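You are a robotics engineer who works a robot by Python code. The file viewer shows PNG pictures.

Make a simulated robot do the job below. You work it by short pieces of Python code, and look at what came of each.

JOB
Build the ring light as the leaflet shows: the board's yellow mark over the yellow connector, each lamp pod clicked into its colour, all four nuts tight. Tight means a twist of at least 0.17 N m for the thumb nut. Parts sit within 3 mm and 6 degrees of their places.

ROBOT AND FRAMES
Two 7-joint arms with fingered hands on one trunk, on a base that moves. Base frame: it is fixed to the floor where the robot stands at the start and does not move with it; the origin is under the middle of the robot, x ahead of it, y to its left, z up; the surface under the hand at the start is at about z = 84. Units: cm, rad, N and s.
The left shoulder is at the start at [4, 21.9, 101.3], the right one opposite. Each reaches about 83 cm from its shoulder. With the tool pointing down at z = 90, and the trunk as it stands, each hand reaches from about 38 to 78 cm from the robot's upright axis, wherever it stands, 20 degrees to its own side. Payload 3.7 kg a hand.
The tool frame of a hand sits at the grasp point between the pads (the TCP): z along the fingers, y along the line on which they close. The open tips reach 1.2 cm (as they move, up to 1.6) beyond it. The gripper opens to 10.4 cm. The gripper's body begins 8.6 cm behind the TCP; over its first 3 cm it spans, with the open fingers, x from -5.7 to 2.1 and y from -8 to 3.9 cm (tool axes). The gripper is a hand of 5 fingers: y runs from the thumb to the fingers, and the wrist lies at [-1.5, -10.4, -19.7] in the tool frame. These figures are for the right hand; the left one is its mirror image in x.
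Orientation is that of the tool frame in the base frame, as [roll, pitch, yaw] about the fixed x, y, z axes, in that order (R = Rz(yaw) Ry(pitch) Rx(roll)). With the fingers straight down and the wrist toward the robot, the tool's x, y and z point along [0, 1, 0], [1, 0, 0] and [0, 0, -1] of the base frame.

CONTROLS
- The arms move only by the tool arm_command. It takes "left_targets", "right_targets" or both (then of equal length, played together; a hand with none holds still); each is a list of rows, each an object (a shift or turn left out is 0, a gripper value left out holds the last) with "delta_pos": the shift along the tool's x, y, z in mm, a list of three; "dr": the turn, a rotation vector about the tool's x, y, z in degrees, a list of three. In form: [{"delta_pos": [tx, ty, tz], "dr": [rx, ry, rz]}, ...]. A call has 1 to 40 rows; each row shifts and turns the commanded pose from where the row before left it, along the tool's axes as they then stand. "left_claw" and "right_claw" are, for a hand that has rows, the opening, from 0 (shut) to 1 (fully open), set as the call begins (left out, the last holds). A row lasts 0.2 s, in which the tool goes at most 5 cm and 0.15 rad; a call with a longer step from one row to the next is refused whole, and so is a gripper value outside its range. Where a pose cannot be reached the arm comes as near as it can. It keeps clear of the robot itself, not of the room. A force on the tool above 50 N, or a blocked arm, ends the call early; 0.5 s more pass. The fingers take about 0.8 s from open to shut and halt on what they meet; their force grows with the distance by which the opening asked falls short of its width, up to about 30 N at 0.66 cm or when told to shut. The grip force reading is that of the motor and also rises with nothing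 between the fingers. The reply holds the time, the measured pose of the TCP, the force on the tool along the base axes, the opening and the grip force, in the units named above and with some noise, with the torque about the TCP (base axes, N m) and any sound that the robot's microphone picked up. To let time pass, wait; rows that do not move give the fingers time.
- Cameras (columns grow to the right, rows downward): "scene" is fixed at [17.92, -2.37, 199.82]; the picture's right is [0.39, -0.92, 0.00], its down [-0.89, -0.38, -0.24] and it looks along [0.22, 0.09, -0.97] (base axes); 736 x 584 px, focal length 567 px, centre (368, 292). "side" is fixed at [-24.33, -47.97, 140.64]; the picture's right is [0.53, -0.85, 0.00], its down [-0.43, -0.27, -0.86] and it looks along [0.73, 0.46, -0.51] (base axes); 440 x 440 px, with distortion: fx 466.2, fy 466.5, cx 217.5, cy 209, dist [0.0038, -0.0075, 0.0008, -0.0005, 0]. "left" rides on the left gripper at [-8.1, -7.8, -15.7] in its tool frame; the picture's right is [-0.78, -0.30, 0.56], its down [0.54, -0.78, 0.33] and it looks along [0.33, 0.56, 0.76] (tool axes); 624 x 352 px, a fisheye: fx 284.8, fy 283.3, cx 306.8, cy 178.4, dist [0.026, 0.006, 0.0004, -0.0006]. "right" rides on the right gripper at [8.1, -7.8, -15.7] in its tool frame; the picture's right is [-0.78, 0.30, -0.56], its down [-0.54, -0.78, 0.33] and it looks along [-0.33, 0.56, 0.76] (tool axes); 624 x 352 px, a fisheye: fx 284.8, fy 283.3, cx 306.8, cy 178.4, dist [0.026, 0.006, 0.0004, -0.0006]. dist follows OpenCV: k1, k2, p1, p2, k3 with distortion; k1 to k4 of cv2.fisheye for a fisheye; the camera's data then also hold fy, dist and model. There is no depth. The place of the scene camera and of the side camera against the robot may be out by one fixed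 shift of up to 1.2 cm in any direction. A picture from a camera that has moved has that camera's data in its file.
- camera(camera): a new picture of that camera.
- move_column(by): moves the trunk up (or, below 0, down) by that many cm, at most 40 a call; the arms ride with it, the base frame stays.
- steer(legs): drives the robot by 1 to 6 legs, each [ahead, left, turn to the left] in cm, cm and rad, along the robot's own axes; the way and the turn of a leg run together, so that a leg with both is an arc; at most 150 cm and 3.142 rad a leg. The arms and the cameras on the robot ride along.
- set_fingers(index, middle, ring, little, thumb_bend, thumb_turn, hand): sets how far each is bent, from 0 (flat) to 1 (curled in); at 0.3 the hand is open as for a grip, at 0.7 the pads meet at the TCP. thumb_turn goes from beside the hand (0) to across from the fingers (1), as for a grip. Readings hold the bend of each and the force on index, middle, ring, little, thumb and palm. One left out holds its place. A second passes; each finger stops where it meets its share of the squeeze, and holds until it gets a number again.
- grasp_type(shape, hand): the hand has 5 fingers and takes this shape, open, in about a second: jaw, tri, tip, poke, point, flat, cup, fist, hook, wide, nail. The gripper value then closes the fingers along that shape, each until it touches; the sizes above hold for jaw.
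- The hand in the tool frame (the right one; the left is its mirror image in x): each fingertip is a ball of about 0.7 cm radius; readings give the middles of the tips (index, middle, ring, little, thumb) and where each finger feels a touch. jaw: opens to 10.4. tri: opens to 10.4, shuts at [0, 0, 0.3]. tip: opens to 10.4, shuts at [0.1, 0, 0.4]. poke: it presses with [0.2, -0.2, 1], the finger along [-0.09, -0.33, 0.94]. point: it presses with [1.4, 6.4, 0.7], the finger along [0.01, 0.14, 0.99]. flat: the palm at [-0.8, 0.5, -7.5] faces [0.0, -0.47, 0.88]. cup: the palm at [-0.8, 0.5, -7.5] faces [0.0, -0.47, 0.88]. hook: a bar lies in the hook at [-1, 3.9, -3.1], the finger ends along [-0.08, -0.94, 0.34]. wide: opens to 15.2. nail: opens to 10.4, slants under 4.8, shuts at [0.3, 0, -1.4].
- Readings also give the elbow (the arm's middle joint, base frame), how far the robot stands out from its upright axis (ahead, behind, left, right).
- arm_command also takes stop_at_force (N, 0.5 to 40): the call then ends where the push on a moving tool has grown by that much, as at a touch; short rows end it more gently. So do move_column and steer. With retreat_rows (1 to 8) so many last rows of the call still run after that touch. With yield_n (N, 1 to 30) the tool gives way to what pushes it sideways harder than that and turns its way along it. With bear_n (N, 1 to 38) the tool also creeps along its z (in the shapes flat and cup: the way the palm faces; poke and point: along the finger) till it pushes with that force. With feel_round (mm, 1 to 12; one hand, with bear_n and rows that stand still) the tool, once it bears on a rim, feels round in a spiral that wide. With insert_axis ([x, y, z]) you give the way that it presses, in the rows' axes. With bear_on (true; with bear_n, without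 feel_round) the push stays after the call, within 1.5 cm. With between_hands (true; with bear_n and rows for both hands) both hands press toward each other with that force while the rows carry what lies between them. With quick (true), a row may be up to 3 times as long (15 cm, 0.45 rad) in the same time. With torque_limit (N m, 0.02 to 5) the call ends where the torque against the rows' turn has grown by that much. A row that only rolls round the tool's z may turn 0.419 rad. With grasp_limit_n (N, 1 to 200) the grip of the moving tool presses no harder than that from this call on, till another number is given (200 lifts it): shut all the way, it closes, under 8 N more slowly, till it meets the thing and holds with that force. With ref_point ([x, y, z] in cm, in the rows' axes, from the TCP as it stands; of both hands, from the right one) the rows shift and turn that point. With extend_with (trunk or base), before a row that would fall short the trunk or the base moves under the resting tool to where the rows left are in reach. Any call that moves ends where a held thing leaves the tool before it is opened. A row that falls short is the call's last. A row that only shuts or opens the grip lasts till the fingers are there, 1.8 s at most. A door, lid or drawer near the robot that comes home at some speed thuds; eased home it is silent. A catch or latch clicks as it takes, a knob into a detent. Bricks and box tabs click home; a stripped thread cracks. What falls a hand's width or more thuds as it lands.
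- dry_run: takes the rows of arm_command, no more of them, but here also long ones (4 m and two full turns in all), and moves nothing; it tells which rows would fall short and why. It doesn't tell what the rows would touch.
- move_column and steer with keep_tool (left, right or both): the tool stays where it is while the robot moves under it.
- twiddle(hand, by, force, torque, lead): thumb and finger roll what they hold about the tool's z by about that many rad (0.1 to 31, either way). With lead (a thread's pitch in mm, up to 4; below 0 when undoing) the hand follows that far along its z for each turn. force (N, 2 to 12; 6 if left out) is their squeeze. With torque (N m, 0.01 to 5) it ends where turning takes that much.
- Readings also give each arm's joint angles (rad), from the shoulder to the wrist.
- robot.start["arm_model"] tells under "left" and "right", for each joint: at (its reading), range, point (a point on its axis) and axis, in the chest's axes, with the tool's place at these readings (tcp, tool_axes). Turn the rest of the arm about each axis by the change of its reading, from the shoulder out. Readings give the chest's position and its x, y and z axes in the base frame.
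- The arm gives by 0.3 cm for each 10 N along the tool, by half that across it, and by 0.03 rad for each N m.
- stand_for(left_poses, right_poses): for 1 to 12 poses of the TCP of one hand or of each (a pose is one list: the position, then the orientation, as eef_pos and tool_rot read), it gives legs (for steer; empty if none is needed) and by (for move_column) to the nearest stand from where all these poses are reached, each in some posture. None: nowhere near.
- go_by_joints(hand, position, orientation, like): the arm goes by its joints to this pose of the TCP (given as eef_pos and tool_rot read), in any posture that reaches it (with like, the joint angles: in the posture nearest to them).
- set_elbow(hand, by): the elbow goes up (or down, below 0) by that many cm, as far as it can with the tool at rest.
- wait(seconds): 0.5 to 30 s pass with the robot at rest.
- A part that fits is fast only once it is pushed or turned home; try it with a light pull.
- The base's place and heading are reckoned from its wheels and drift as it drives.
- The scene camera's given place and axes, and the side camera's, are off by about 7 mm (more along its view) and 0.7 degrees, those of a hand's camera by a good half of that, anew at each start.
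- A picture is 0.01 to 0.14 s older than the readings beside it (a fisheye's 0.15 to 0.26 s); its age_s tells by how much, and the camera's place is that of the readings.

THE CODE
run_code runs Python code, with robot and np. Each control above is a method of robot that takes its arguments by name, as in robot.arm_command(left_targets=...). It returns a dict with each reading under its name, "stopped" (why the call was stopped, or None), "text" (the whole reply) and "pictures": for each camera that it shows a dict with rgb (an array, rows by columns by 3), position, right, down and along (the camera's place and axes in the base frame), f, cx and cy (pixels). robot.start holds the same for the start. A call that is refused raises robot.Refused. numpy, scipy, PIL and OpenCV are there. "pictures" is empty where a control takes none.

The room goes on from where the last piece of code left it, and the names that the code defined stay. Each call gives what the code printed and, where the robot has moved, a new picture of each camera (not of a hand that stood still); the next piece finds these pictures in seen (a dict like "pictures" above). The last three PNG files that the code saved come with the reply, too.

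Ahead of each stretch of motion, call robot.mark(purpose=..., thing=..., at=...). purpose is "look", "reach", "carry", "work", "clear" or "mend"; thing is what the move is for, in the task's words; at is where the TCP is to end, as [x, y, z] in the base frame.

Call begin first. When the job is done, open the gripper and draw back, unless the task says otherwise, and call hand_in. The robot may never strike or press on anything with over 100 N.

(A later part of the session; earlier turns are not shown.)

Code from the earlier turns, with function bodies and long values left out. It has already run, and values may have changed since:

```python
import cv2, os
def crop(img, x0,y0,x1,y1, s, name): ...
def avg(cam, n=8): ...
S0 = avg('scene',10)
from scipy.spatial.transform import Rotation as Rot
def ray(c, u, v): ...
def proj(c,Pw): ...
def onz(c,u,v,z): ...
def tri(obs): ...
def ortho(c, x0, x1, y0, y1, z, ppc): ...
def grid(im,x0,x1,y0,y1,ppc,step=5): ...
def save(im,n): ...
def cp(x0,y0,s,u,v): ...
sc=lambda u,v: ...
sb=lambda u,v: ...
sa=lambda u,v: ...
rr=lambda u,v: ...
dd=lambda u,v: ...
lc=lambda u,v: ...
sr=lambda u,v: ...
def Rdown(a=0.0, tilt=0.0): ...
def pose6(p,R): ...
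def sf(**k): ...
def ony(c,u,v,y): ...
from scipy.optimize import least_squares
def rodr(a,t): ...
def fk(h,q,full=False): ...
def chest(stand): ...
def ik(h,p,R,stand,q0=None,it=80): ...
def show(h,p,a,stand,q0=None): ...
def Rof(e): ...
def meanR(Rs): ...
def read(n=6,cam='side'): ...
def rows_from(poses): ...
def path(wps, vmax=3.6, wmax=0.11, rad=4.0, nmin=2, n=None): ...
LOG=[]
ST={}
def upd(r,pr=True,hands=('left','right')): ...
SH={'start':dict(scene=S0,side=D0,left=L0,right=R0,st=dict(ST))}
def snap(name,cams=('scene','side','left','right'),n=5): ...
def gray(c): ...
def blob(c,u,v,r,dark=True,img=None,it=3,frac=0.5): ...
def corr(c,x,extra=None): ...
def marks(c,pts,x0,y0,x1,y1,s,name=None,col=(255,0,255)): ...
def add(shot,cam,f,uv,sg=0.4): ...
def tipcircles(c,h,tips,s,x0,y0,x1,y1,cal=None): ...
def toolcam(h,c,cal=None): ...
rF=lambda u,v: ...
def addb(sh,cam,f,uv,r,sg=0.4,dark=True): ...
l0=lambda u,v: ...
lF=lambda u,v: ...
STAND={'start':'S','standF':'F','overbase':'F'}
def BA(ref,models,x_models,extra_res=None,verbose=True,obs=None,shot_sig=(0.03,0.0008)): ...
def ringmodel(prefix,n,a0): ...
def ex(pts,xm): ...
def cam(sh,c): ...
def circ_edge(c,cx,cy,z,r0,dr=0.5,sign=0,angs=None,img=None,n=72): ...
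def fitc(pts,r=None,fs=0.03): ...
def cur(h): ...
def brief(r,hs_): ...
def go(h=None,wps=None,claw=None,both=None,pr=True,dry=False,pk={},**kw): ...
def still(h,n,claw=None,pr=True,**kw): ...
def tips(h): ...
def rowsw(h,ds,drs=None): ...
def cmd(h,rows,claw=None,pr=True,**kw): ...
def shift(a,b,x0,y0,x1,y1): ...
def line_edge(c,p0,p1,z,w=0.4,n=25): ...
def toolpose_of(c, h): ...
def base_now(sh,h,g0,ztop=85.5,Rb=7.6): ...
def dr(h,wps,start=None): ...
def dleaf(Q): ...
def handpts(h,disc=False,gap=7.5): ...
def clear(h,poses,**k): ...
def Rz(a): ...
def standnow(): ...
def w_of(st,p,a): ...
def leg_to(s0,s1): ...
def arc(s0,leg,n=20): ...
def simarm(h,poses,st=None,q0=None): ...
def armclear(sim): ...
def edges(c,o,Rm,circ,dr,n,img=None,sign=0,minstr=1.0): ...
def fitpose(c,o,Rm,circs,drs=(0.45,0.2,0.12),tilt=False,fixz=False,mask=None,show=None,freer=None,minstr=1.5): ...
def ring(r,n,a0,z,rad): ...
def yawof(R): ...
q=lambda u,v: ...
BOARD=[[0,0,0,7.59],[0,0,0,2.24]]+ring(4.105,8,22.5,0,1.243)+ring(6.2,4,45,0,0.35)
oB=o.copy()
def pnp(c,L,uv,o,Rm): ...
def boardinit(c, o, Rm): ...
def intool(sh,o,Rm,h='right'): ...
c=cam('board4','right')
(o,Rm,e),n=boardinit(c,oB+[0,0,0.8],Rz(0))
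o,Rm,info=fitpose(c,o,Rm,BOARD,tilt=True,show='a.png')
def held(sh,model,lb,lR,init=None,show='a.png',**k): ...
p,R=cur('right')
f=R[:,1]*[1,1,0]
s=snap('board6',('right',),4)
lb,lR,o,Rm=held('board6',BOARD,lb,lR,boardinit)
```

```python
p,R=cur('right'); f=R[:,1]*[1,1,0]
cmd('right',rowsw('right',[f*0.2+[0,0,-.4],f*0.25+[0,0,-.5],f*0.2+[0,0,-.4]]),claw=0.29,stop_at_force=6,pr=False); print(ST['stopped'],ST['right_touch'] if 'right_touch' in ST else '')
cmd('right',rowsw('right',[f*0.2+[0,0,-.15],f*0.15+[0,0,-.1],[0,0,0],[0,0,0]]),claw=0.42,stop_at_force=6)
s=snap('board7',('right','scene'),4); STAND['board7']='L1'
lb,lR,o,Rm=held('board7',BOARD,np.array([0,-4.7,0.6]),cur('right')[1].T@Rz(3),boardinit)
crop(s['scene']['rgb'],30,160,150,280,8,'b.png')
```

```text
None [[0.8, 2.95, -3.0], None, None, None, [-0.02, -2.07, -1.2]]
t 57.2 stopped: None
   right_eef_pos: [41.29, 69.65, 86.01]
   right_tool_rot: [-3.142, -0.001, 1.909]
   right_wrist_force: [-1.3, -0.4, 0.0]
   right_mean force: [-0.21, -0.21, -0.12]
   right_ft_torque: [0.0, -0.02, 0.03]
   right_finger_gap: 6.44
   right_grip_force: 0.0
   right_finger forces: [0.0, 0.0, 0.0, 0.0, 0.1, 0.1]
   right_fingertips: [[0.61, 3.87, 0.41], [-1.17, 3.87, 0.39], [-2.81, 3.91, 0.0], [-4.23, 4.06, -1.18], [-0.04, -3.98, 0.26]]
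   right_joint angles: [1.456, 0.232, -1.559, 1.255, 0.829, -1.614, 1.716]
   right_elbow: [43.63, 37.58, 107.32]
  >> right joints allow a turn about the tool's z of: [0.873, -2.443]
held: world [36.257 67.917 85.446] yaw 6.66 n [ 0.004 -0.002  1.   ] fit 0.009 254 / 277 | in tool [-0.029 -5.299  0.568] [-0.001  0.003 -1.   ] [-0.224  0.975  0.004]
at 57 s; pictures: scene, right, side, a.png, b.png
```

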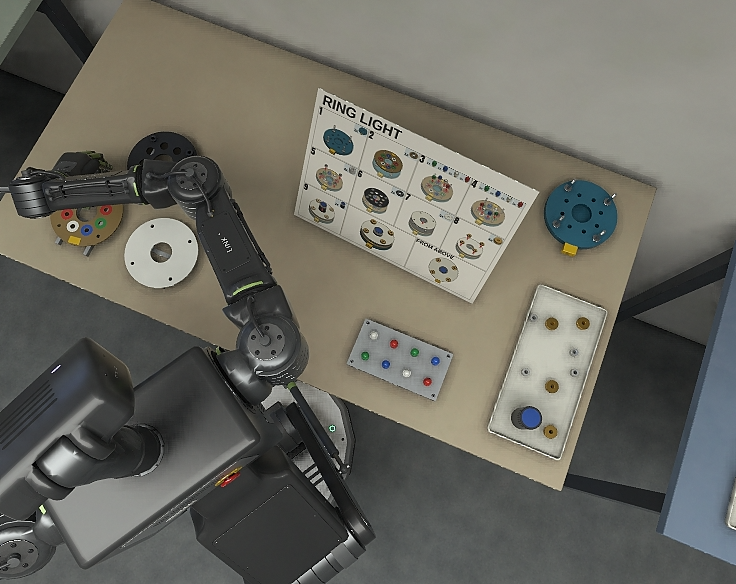

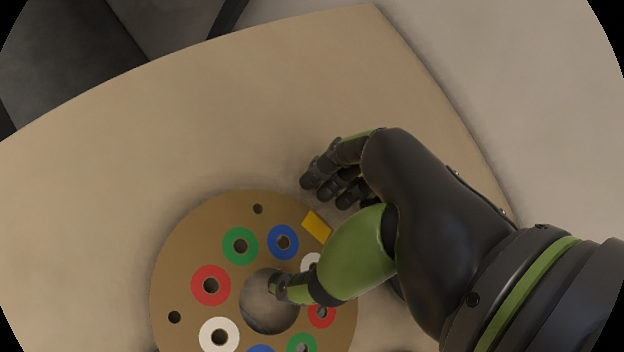

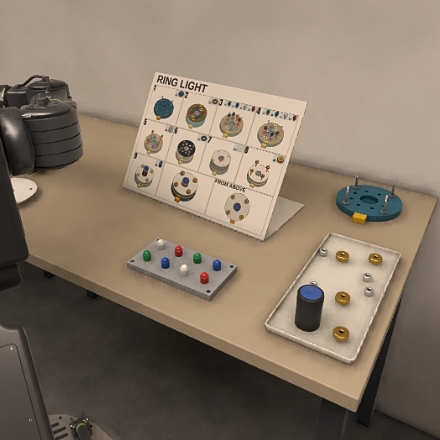

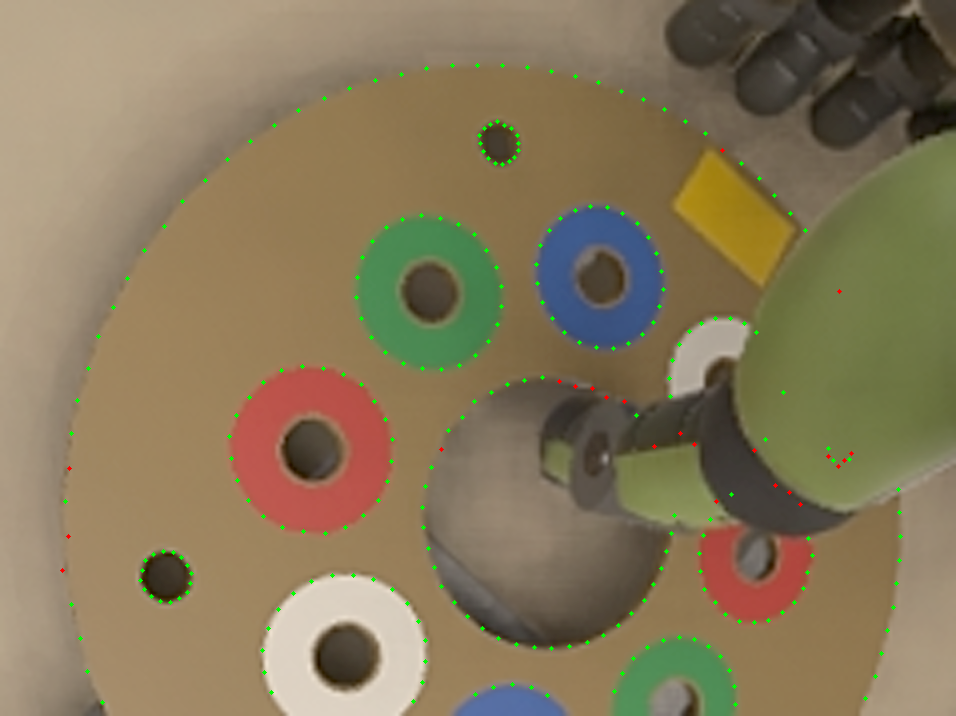

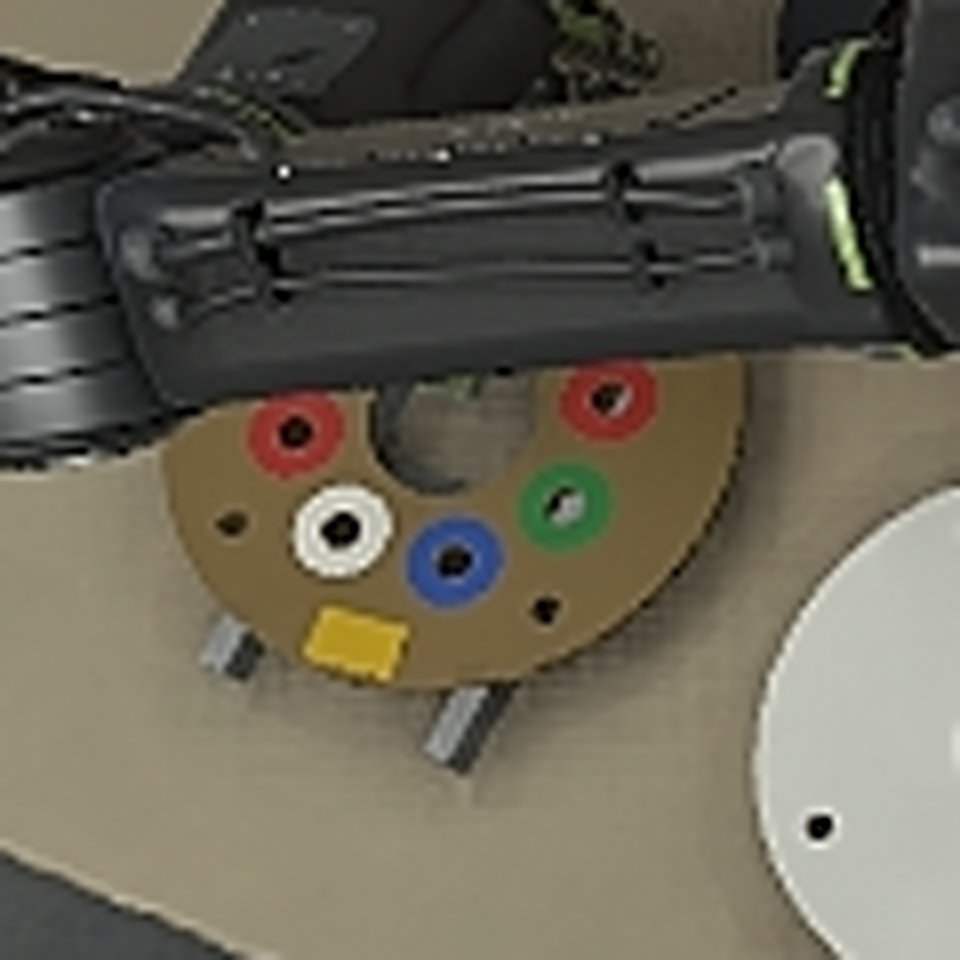

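```python
def upd(r,pr=True,hands=None):
    for k in [k for k in ST if 'touch' in k or 'mean force' in k]: del ST[k]
    ST.update({k:v for k,v in r.items() if k not in('pictures',)}); LOG.append({k:v for k,v in r.items() if k!='pictures'})
    if pr: print(r['text'])
    return r
Z=[{'delta_pos':[0,0,0],'dr':[0,0,0]}]
def rel(h,dp,dR=None,n=3,nz=2,claw=None,pr=True,**kw):
    # move by dp (cm) and turn by dR, both in the tool's present axes
    dR=np.eye(3) if dR is None else dR
    ps_=path([(np.zeros(3),np.eye(3)),(np.array(dp,float),dR)],n=n)
    return cmd(h,rows_from(ps_)+Z*nz,claw=claw,pr=pr,**kw)
def toward(lb,lR,wb,wR_):
    # tool motion that brings a world-fixed thing from (lb,lR) to (wb,wR_) in the tool frame
    dR=lR@wR_.T; return lb-dR@wb,dR
def wantR(a,tilt): return Rdown(a,tilt).T
dp,dR=toward(lb,lR,np.array([0.1,-4.92,0.01]),wantR(12.9,-1.8)); print(dp,Rot.from_matrix(dR).as_rotvec(degrees=True))
rel('right',dp,dR,n=3,stop_at_force=4,pr=False)
s=snap('board8',('right',),4); STAND['board8']='L1'
lb,lR,o,Rm=held('board8',BOARD,np.array([0.1,-4.92,0.01]),wantR(12.9,-1.8),boardinit)
def plane_z(lb,lR,x,y): n=lR[:,2]; return lb[2]-(n[0]*(x-lb[0])+n[1]*(y-lb[1]))/n[2]
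print('top at index %.2f middle %.2f ring %.2f thumb %.2f'%tuple(plane_z(lb,lR,*xy) for xy in [(0.6,2.65),(-1.1,2.55),(-2.6,2.1),(0,-2.7)]),ST['right_fingertips'],ST['stopped'])
```

```text
[-0.131 -0.382  0.421] [-1.604  0.058  0.025]
held: world [36.299 67.759 85.73 ] yaw 6.63 n [ 0.005 -0.004  1.   ] fit 0.01 261 / 287 | in tool [ 0.139 -4.845 -0.028] [-0.005  0.028 -1.   ] [-0.224  0.974  0.029]
top at index 0.18 middle 0.19 ring 0.18 thumb 0.03 [[0.61, 3.87, 0.41], [-1.17, 3.87, 0.39], [-2.81, 3.91, 0.0], [-4.23, 4.06, -1.18], [-0.04, -3.98, 0.26]] None
at 58 s; pictures: scene, right, side, a.png
```

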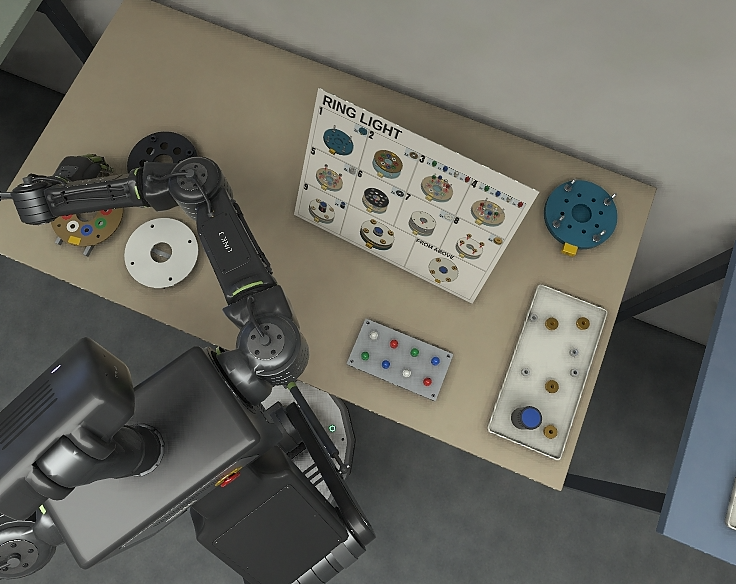

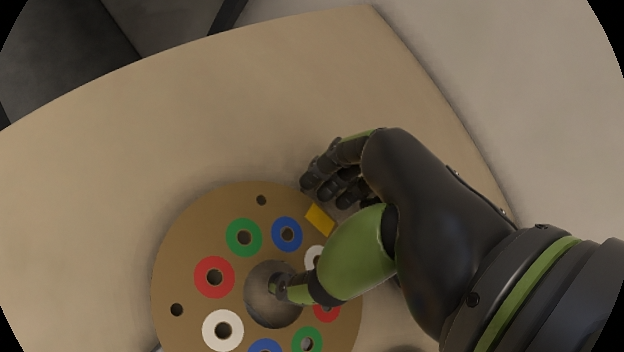

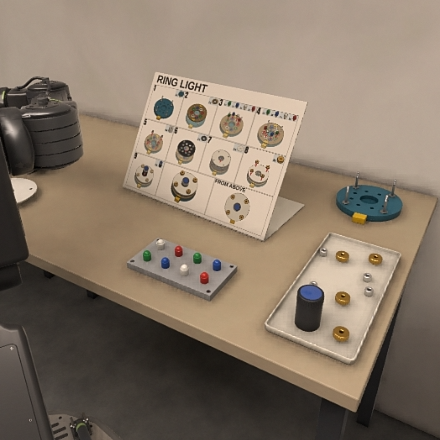

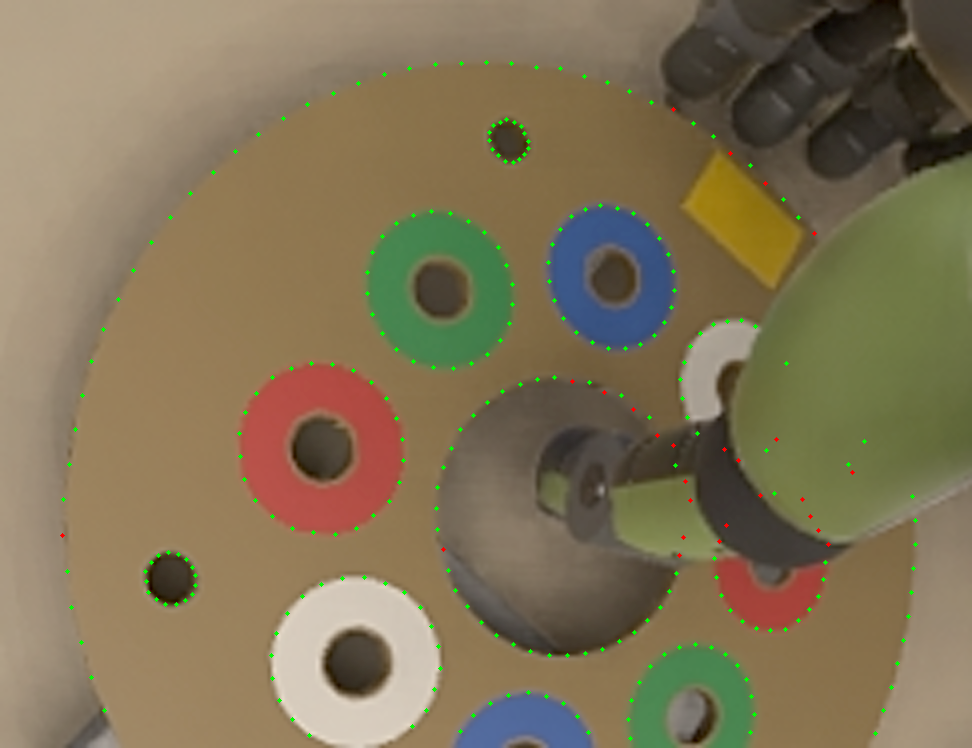

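```python
cmd('right',[{'delta_pos':[0,0.4,-0.7],'dr':[0,0,0]}]+Z*5,claw=0.0,grasp_limit_n=8)
s=snap('board9',('right',),4); STAND['board9']='L1'
lb,lR,o,Rm=held('board9',BOARD,lb,lR,boardinit)
def tops(): print('top at index %.2f middle %.2f ring %.2f thumb %.2f'%tuple(plane_z(lb,lR,*xy) for xy in [(0.6,2.65),(-1.1,2.55),(-2.6,2.1),(0,-2.7)]))
tops()
```

```text
t 60.6 stopped: None
   right_eef_pos: [40.9, 69.26, 85.72]
   right_tool_rot: [3.118, 0.0, 1.91]
   right_wrist_force: [0.5, 0.1, 0.3]
   right_mean force: [-0.16, 0.07, -0.12]
   right_ft_torque: [-0.02, -0.02, -0.02]
   right_finger_gap: 4.69
   right_grip_force: 8.0
   right_finger forces: [4.3, 2.7, 0.8, 0.0, 7.6, 0.1]
   right_fingertips: [[0.59, 2.98, 0.43], [-1.14, 2.98, 0.37], [-2.79, 2.63, -0.01], [-4.3, 2.64, -1.2], [-0.01, -3.28, 0.24]]
   right_touch: [[0.63, 2.48, 0.43], [-1.03, 2.48, 0.43], [-2.64, 2.15, 0.29], -, [-0.2, -2.72, 0.29]]
   right_joint angles: [1.449, 0.234, -1.571, 1.286, 0.805, -1.627, 1.745]
   right_elbow: [43.67, 37.45, 107.38]
  >> right joints allow a turn about the tool's z of: [0.873, -2.443]
held: world [36.094 67.661 85.581] yaw 7.60 n [ 0.006 -0.001  1.   ] fit 0.011 260 / 286 | in tool [ 0.097 -5.038  0.038] [-0.002  0.029 -1.   ] [-0.206  0.978  0.029]
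top at index 0.26 middle 0.26 ring 0.25 thumb 0.11
at 61 s; pictures: scene, right, side, a.png
```

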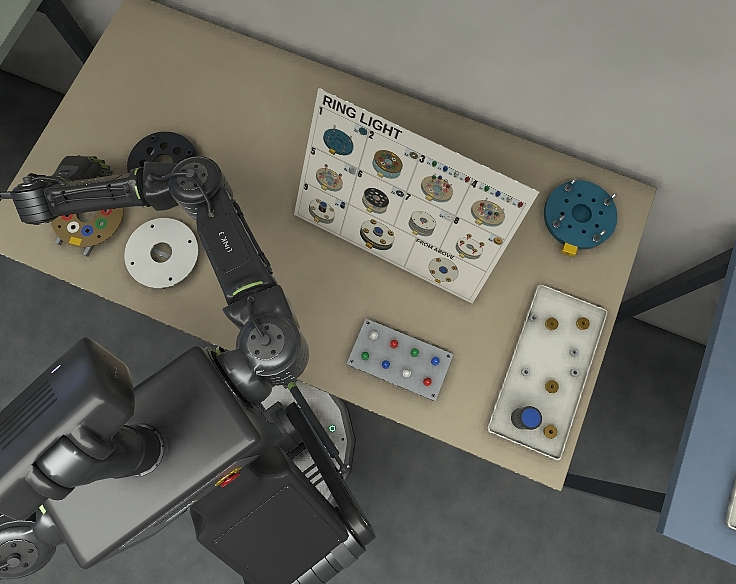

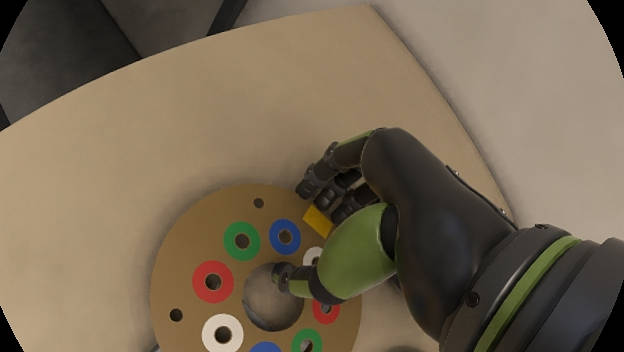

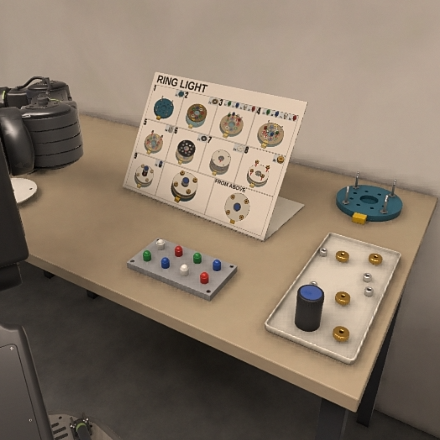

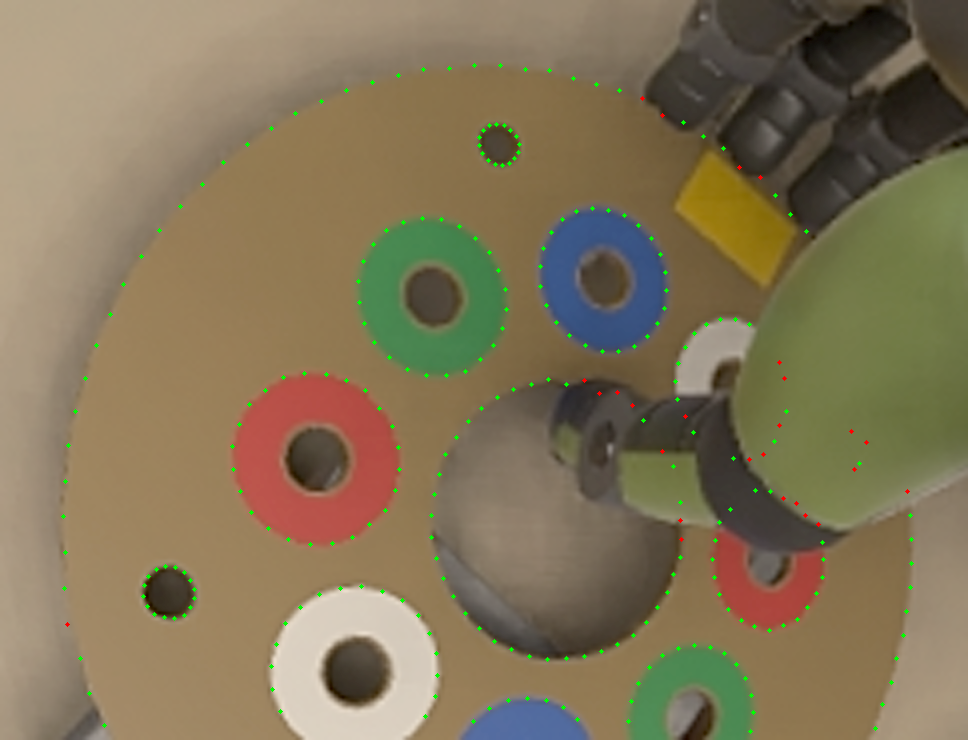

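```python
robot.mark(purpose='carry',thing='board',at=[81.5,-26,92])
cmd('right',rowsw('right',[[0,0,.25],[0,0,.6],[0,0,.9],[0,0,.8],[0,0,.4],[0,0,0],[0,0,0],[0,0,0]]))
s=snap('board10',('right',),4); STAND['board10']='L1'
lb,lR,o,Rm=held('board10',BOARD,lb,lR,boardinit); tops()
```

```text
t 62.3 stopped: None
   right_eef_pos: [40.82, 69.22, 88.68]
   right_tool_rot: [3.118, -0.002, 1.91]
   right_wrist_force: [0.5, 0.5, -1.0]
   right_mean force: [-0.22, 0.01, -0.77]
   right_ft_torque: [0.02, -0.06, -0.02]
   right_finger_gap: 4.68
   right_grip_force: 7.8
   right_finger forces: [4.2, 2.6, 0.5, 0.1, 7.4, 0.1]
   right_fingertips: [[0.59, 2.98, 0.43], [-1.14, 2.98, 0.37], [-2.79, 2.63, -0.01], [-4.3, 2.64, -1.2], [-0.01, -3.28, 0.24]]
   right_touch: [[0.59, 2.48, 0.43], [-1.09, 2.44, 0.43], [-2.55, 2.13, 0.44], -, [-0.15, -2.76, 0.31]]
   right_joint angles: [1.489, 0.239, -1.538, 1.3, 0.827, -1.672, 1.717]
   right_elbow: [43.84, 37.47, 108.67]
  >> right joints allow a turn about the tool's z of: [0.873, -2.443]
held: world [35.984 67.694 88.396] yaw 7.90 n [ 0.009 -0.034  0.999] fit 0.01 260 / 287 | in tool [ 0.067 -5.064  0.073] [-0.033  0.019 -0.999] [-0.2    0.979  0.025]
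top at index 0.20 middle 0.26 ring 0.30 thumb 0.12
at 62 s; pictures: scene, right, side, a.png
```

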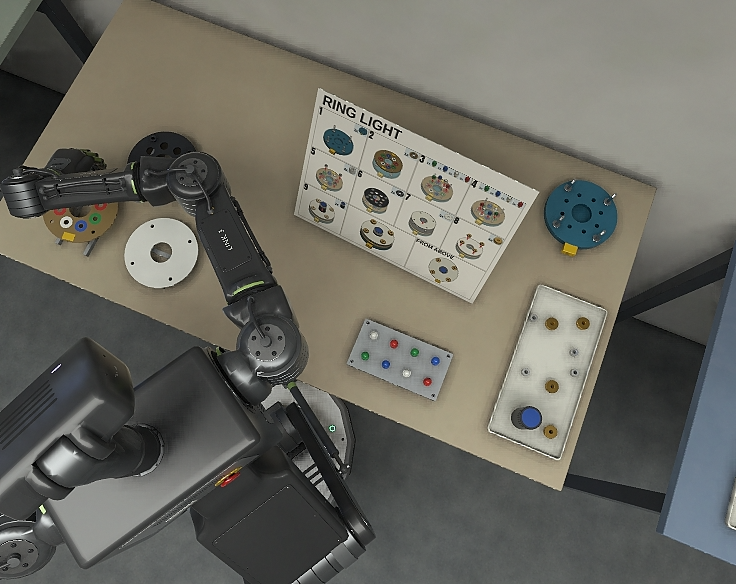

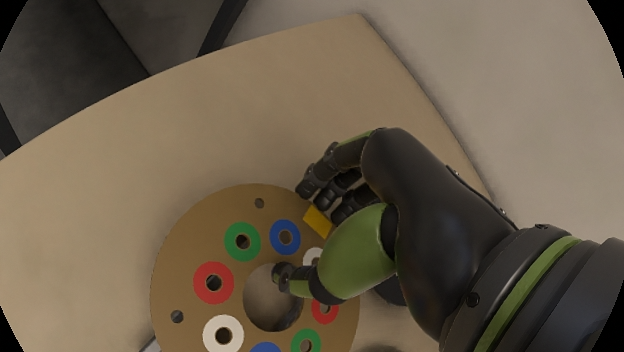

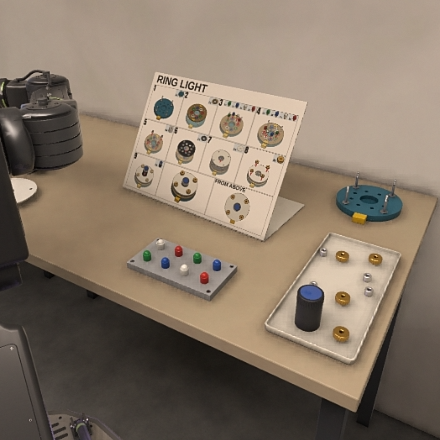

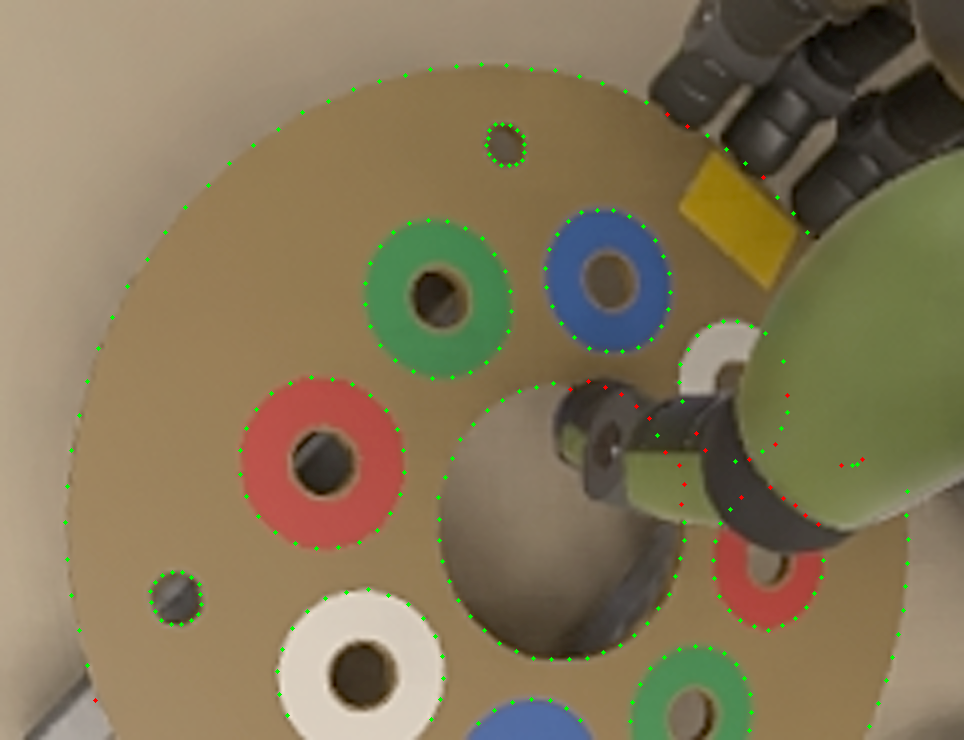

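```python
sLn=standnow(); cw=w_of(sLn,[31,-27,101],35); cw=(cw[0],Rdown(35+sLn[2],-1.5))
wR=[([39.5,64,97],Rdown(35,-1.5)),([38,49,104],Rdown(70,-1.5)),cw]
print(armclear(simarm('right',path([cur('right')]+wR))),clear('right',path([cur('right')]+wR),disc=True))
r=go('right',wR,dry=True); assert 'every row' in r['text']
def go2(h,wps,nz=2,claw=None,pk={},pr=True,**kw):
    return cmd(h,rows_from(path([cur(h)]+list(wps),**pk))+Z*nz,claw=claw,pr=pr,**kw)
go2('right',wR[:1],pk=dict(vmax=2.5,wmax=0.08),nz=1)
s=snap('board11',('right',),3); STAND['board11']='L1'
lb,lR,o,Rm=held('board11',BOARD,lb,lR,boardinit); tops()
```

```text
(5.2, 11, array([ 54.,  10., 113.])) (11.0, 15, 19)
15 rows: every row is in reach
right fingertips at the last pose, as now bent (base frame): [[40.7, 37.3, 100.6], [42.4, 37.4, 100.6], [44.1, 37.1, 101.0], [45.6, 37.2, 102.2], [41.7, 31.1, 100.5]]
t 64.7 stopped: stopped in row 8 (right hand): the held thing left the tool; the commanded pose is now the measured one
   right_eef_pos: [39.61, 64.01, 97.14]
   right_tool_rot: [3.118, -0.001, 2.184]
   right_wrist_force: [-0.4, -0.5, -0.7]
   right_ft_torque: [-0.01, 0.0, 0.0]
   right_finger_gap: 2.22
   right_grip_force: 0.1
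   right_finger forces: [0.0, 0.1, 0.0, 0.0, 0.0, 0.0]
   right_fingertips: [[0.58, 1.81, 0.39], [-1.15, 1.84, 0.46], [-2.75, 1.88, 0.08], [-4.23, 1.82, -1.19], [-0.02, -1.94, 0.37]]
   right_joint angles: [1.632, 0.449, -1.459, 1.672, 0.962, -1.717, 1.55]
   right_elbow: [48.34, 32.69, 112.38]
  >> right joints allow a turn about the tool's z of: [1.745, -2.793]
  >> stopped in row 8 (right hand): the held thing left the tool; the commanded pose is now the measured one
held: world [33.932 62.347 96.071] yaw 33.88 n [-0.309  0.206  0.929] fit 0.061 62 / 192 | in tool [ 1.745 -5.843  0.909] [ 0.348 -0.113 -0.93 ] [-0.02   0.992 -0.128]
top at index -0.55 middle -1.18 ring -1.68 thumb -0.13
at 65 s; pictures: scene, right, side, a.png
```

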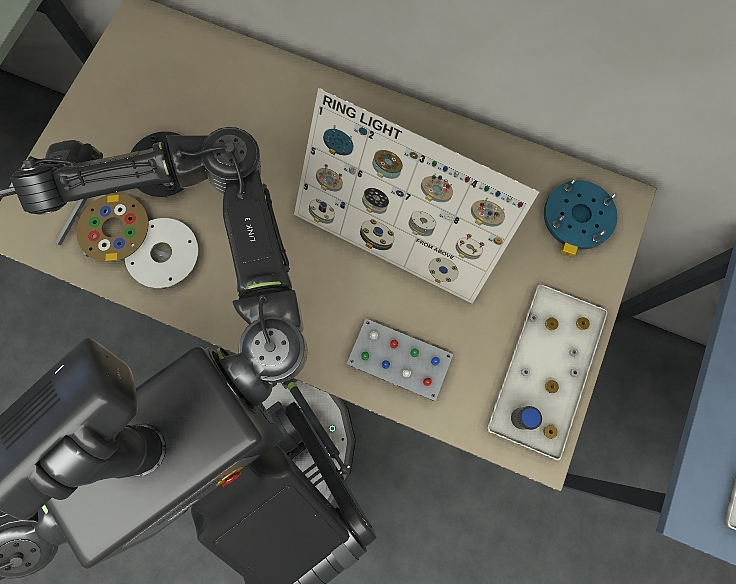

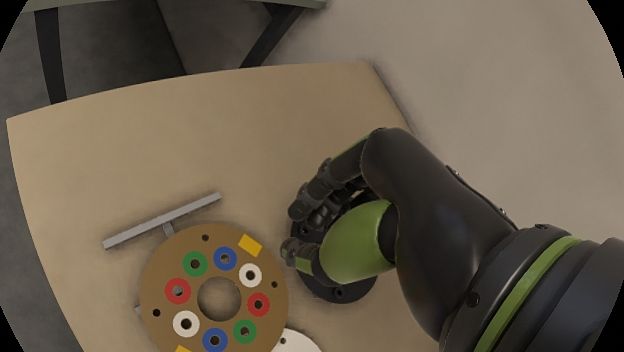

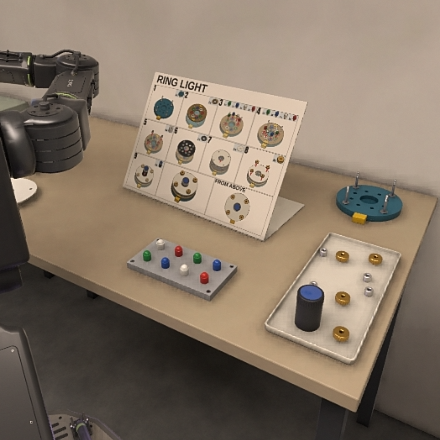

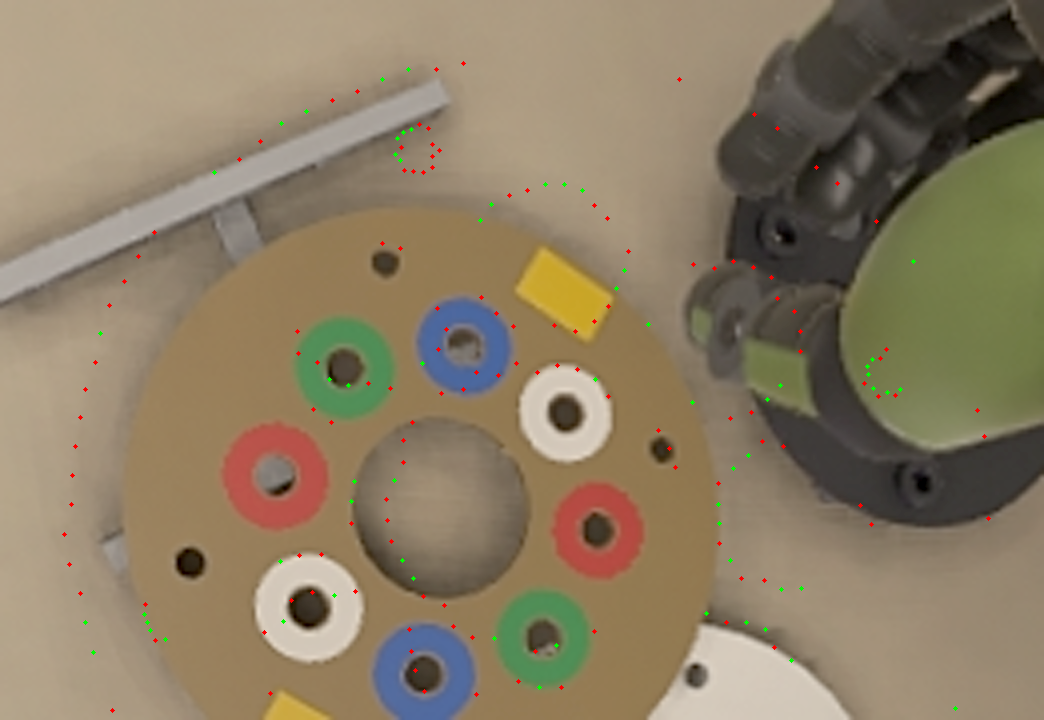

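```python
s=snap('fell',('right','scene','left'),8); STAND['fell']='L1'
c=cam('fell','right')
(o,Rm,e),n=boardinit(c,np.array([35.0,61.7,85.7]),Rz(12)); print(o,e,n)
o,Rm,info=fitpose(c,o,Rm,BOARD,tilt=True); print(o,yawof(Rm),Rm[:,2],info['med'],info['inl'])
oB,RB=o,Rm
save(grid(ortho(c,22,62,42,76,85.6,28),22,62,42,76,28,4),'a.png')
crop(s['scene']['rgb'],40,120,220,300,6,'b.png'); crop(s['left']['rgb'],450,20,624,210,6,'c.png')
print('white shift',shift(S0,s['scene'],150,240,200,292))
```

```text
[35.274 61.271 85.773] 0.09181508990275233 6
[35.281 61.274 85.8  ] 27.33237100935689 [0.008 0.053 0.999] 0.01 348
white shift [0.15  0.027]
at 65 s; pictures: a.png, b.png, c.png
```

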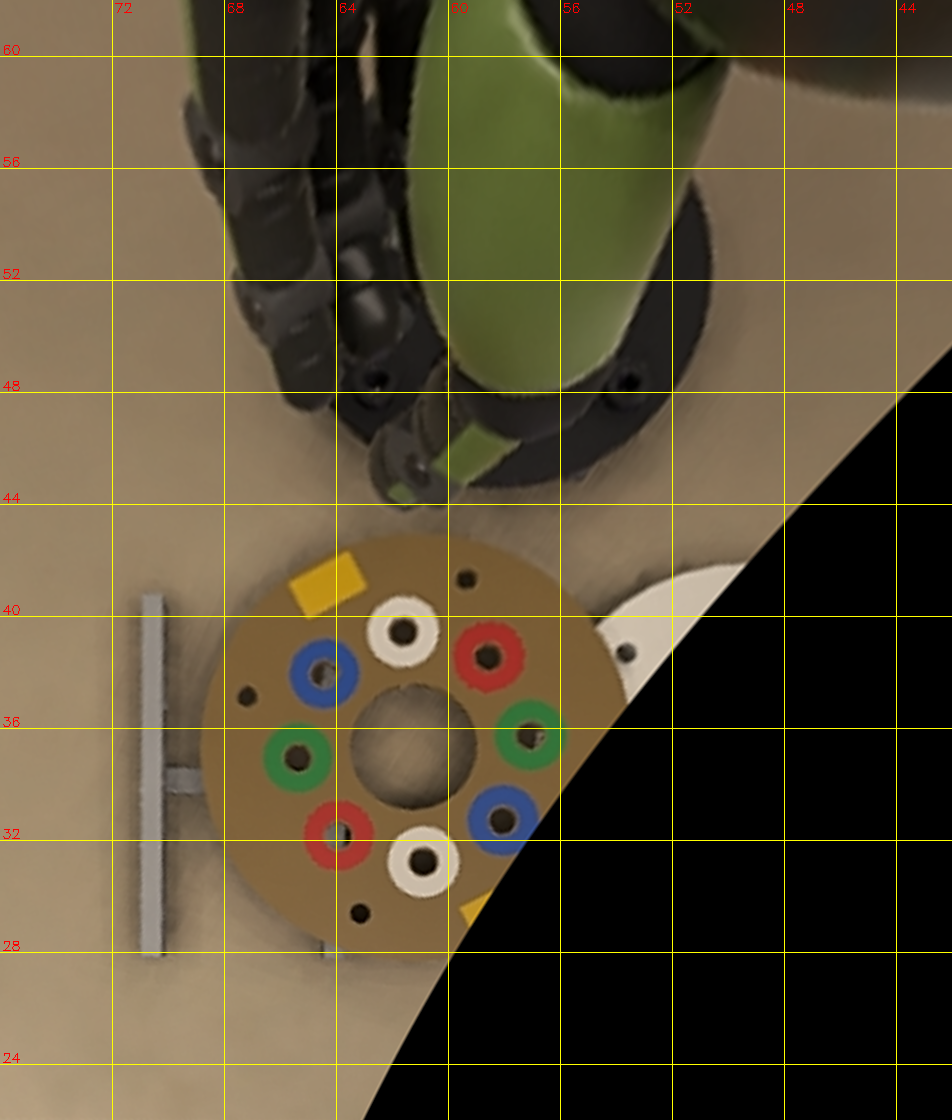

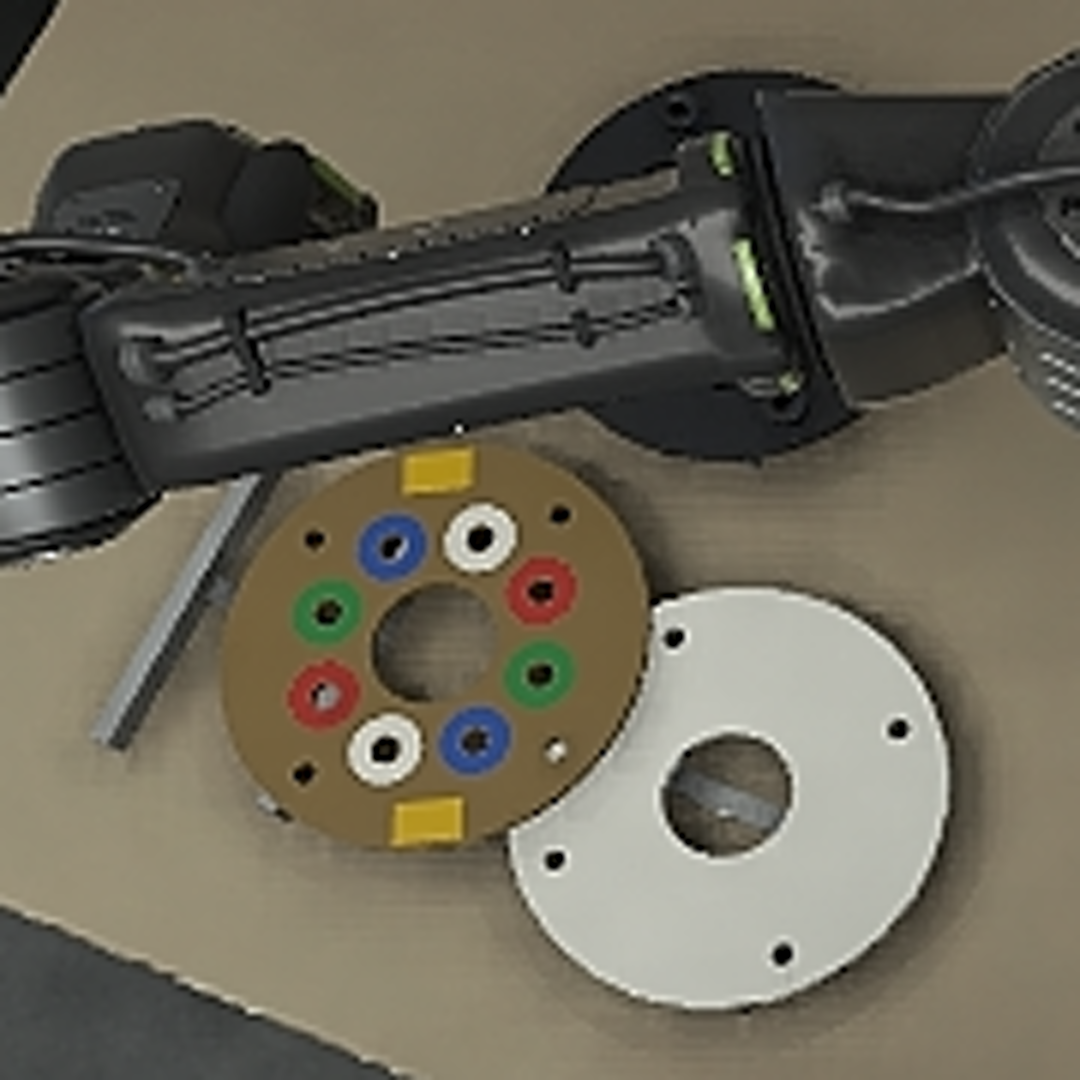

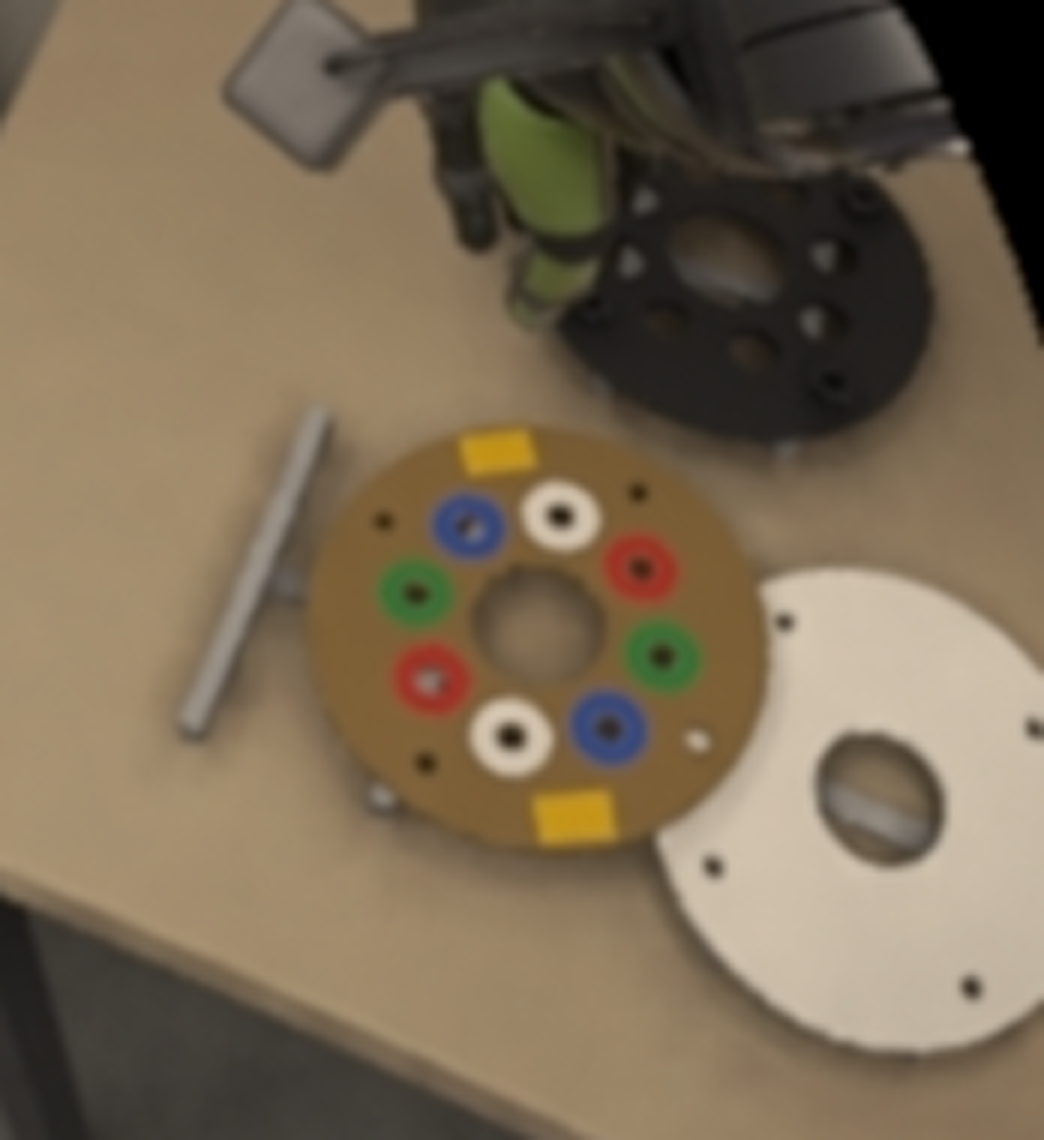

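```python
robot.mark(purpose='mend',thing='board',at=[39.3,64.1,85.6])
r=upd(robot.set_fingers(index=0.43,middle=0.78,ring=0.45,little=0.3,thumb_bend=0.42,hand='right'),False); brief(r,['right']); print(ST['right_bend'])
s=snap('pre1',('right','left','scene'),6); STAND['pre1']='L1'
save(tipcircles(s['right'],'right',ST['right_fingertips'],7,240,120,400,330),'a.png'); crop(s['left']['rgb'],480,0,600,110,9,'b.png')
```

```text
t 66.5 stopped: None
   right_eef_pos: [39.61, 64.0, 97.12]
   right_tool_rot: [3.118, -0.001, 2.184]
   right_wrist_force: [0.0, -0.2, -0.5]
   right_mean force: [-0.07, -0.32, 0.25]
   right_ft_torque: [-0.01, 0.01, 0.0]
   right_finger_gap: 4.01
   right_grip_force: 0.1
   right_finger forces: [0.0, 0.0, 0.1, 0.0, 0.0, 0.1]
   right_fingertips: [[0.56, 1.32, 0.43], [-1.07, -0.36, -0.41], [-2.62, 2.06, 0.06], [-4.37, 2.34, -1.02], [-0.38, -4.11, 0.43]]
   right_joint angles: [1.632, 0.449, -1.459, 1.672, 0.962, -1.717, 1.55]
   right_elbow: [48.34, 32.69, 112.38]
[0.64, 0.75, 0.59, 0.58, 0.45, 1.0]
at 66 s; pictures: scene, right, side, a.png, b.png
```

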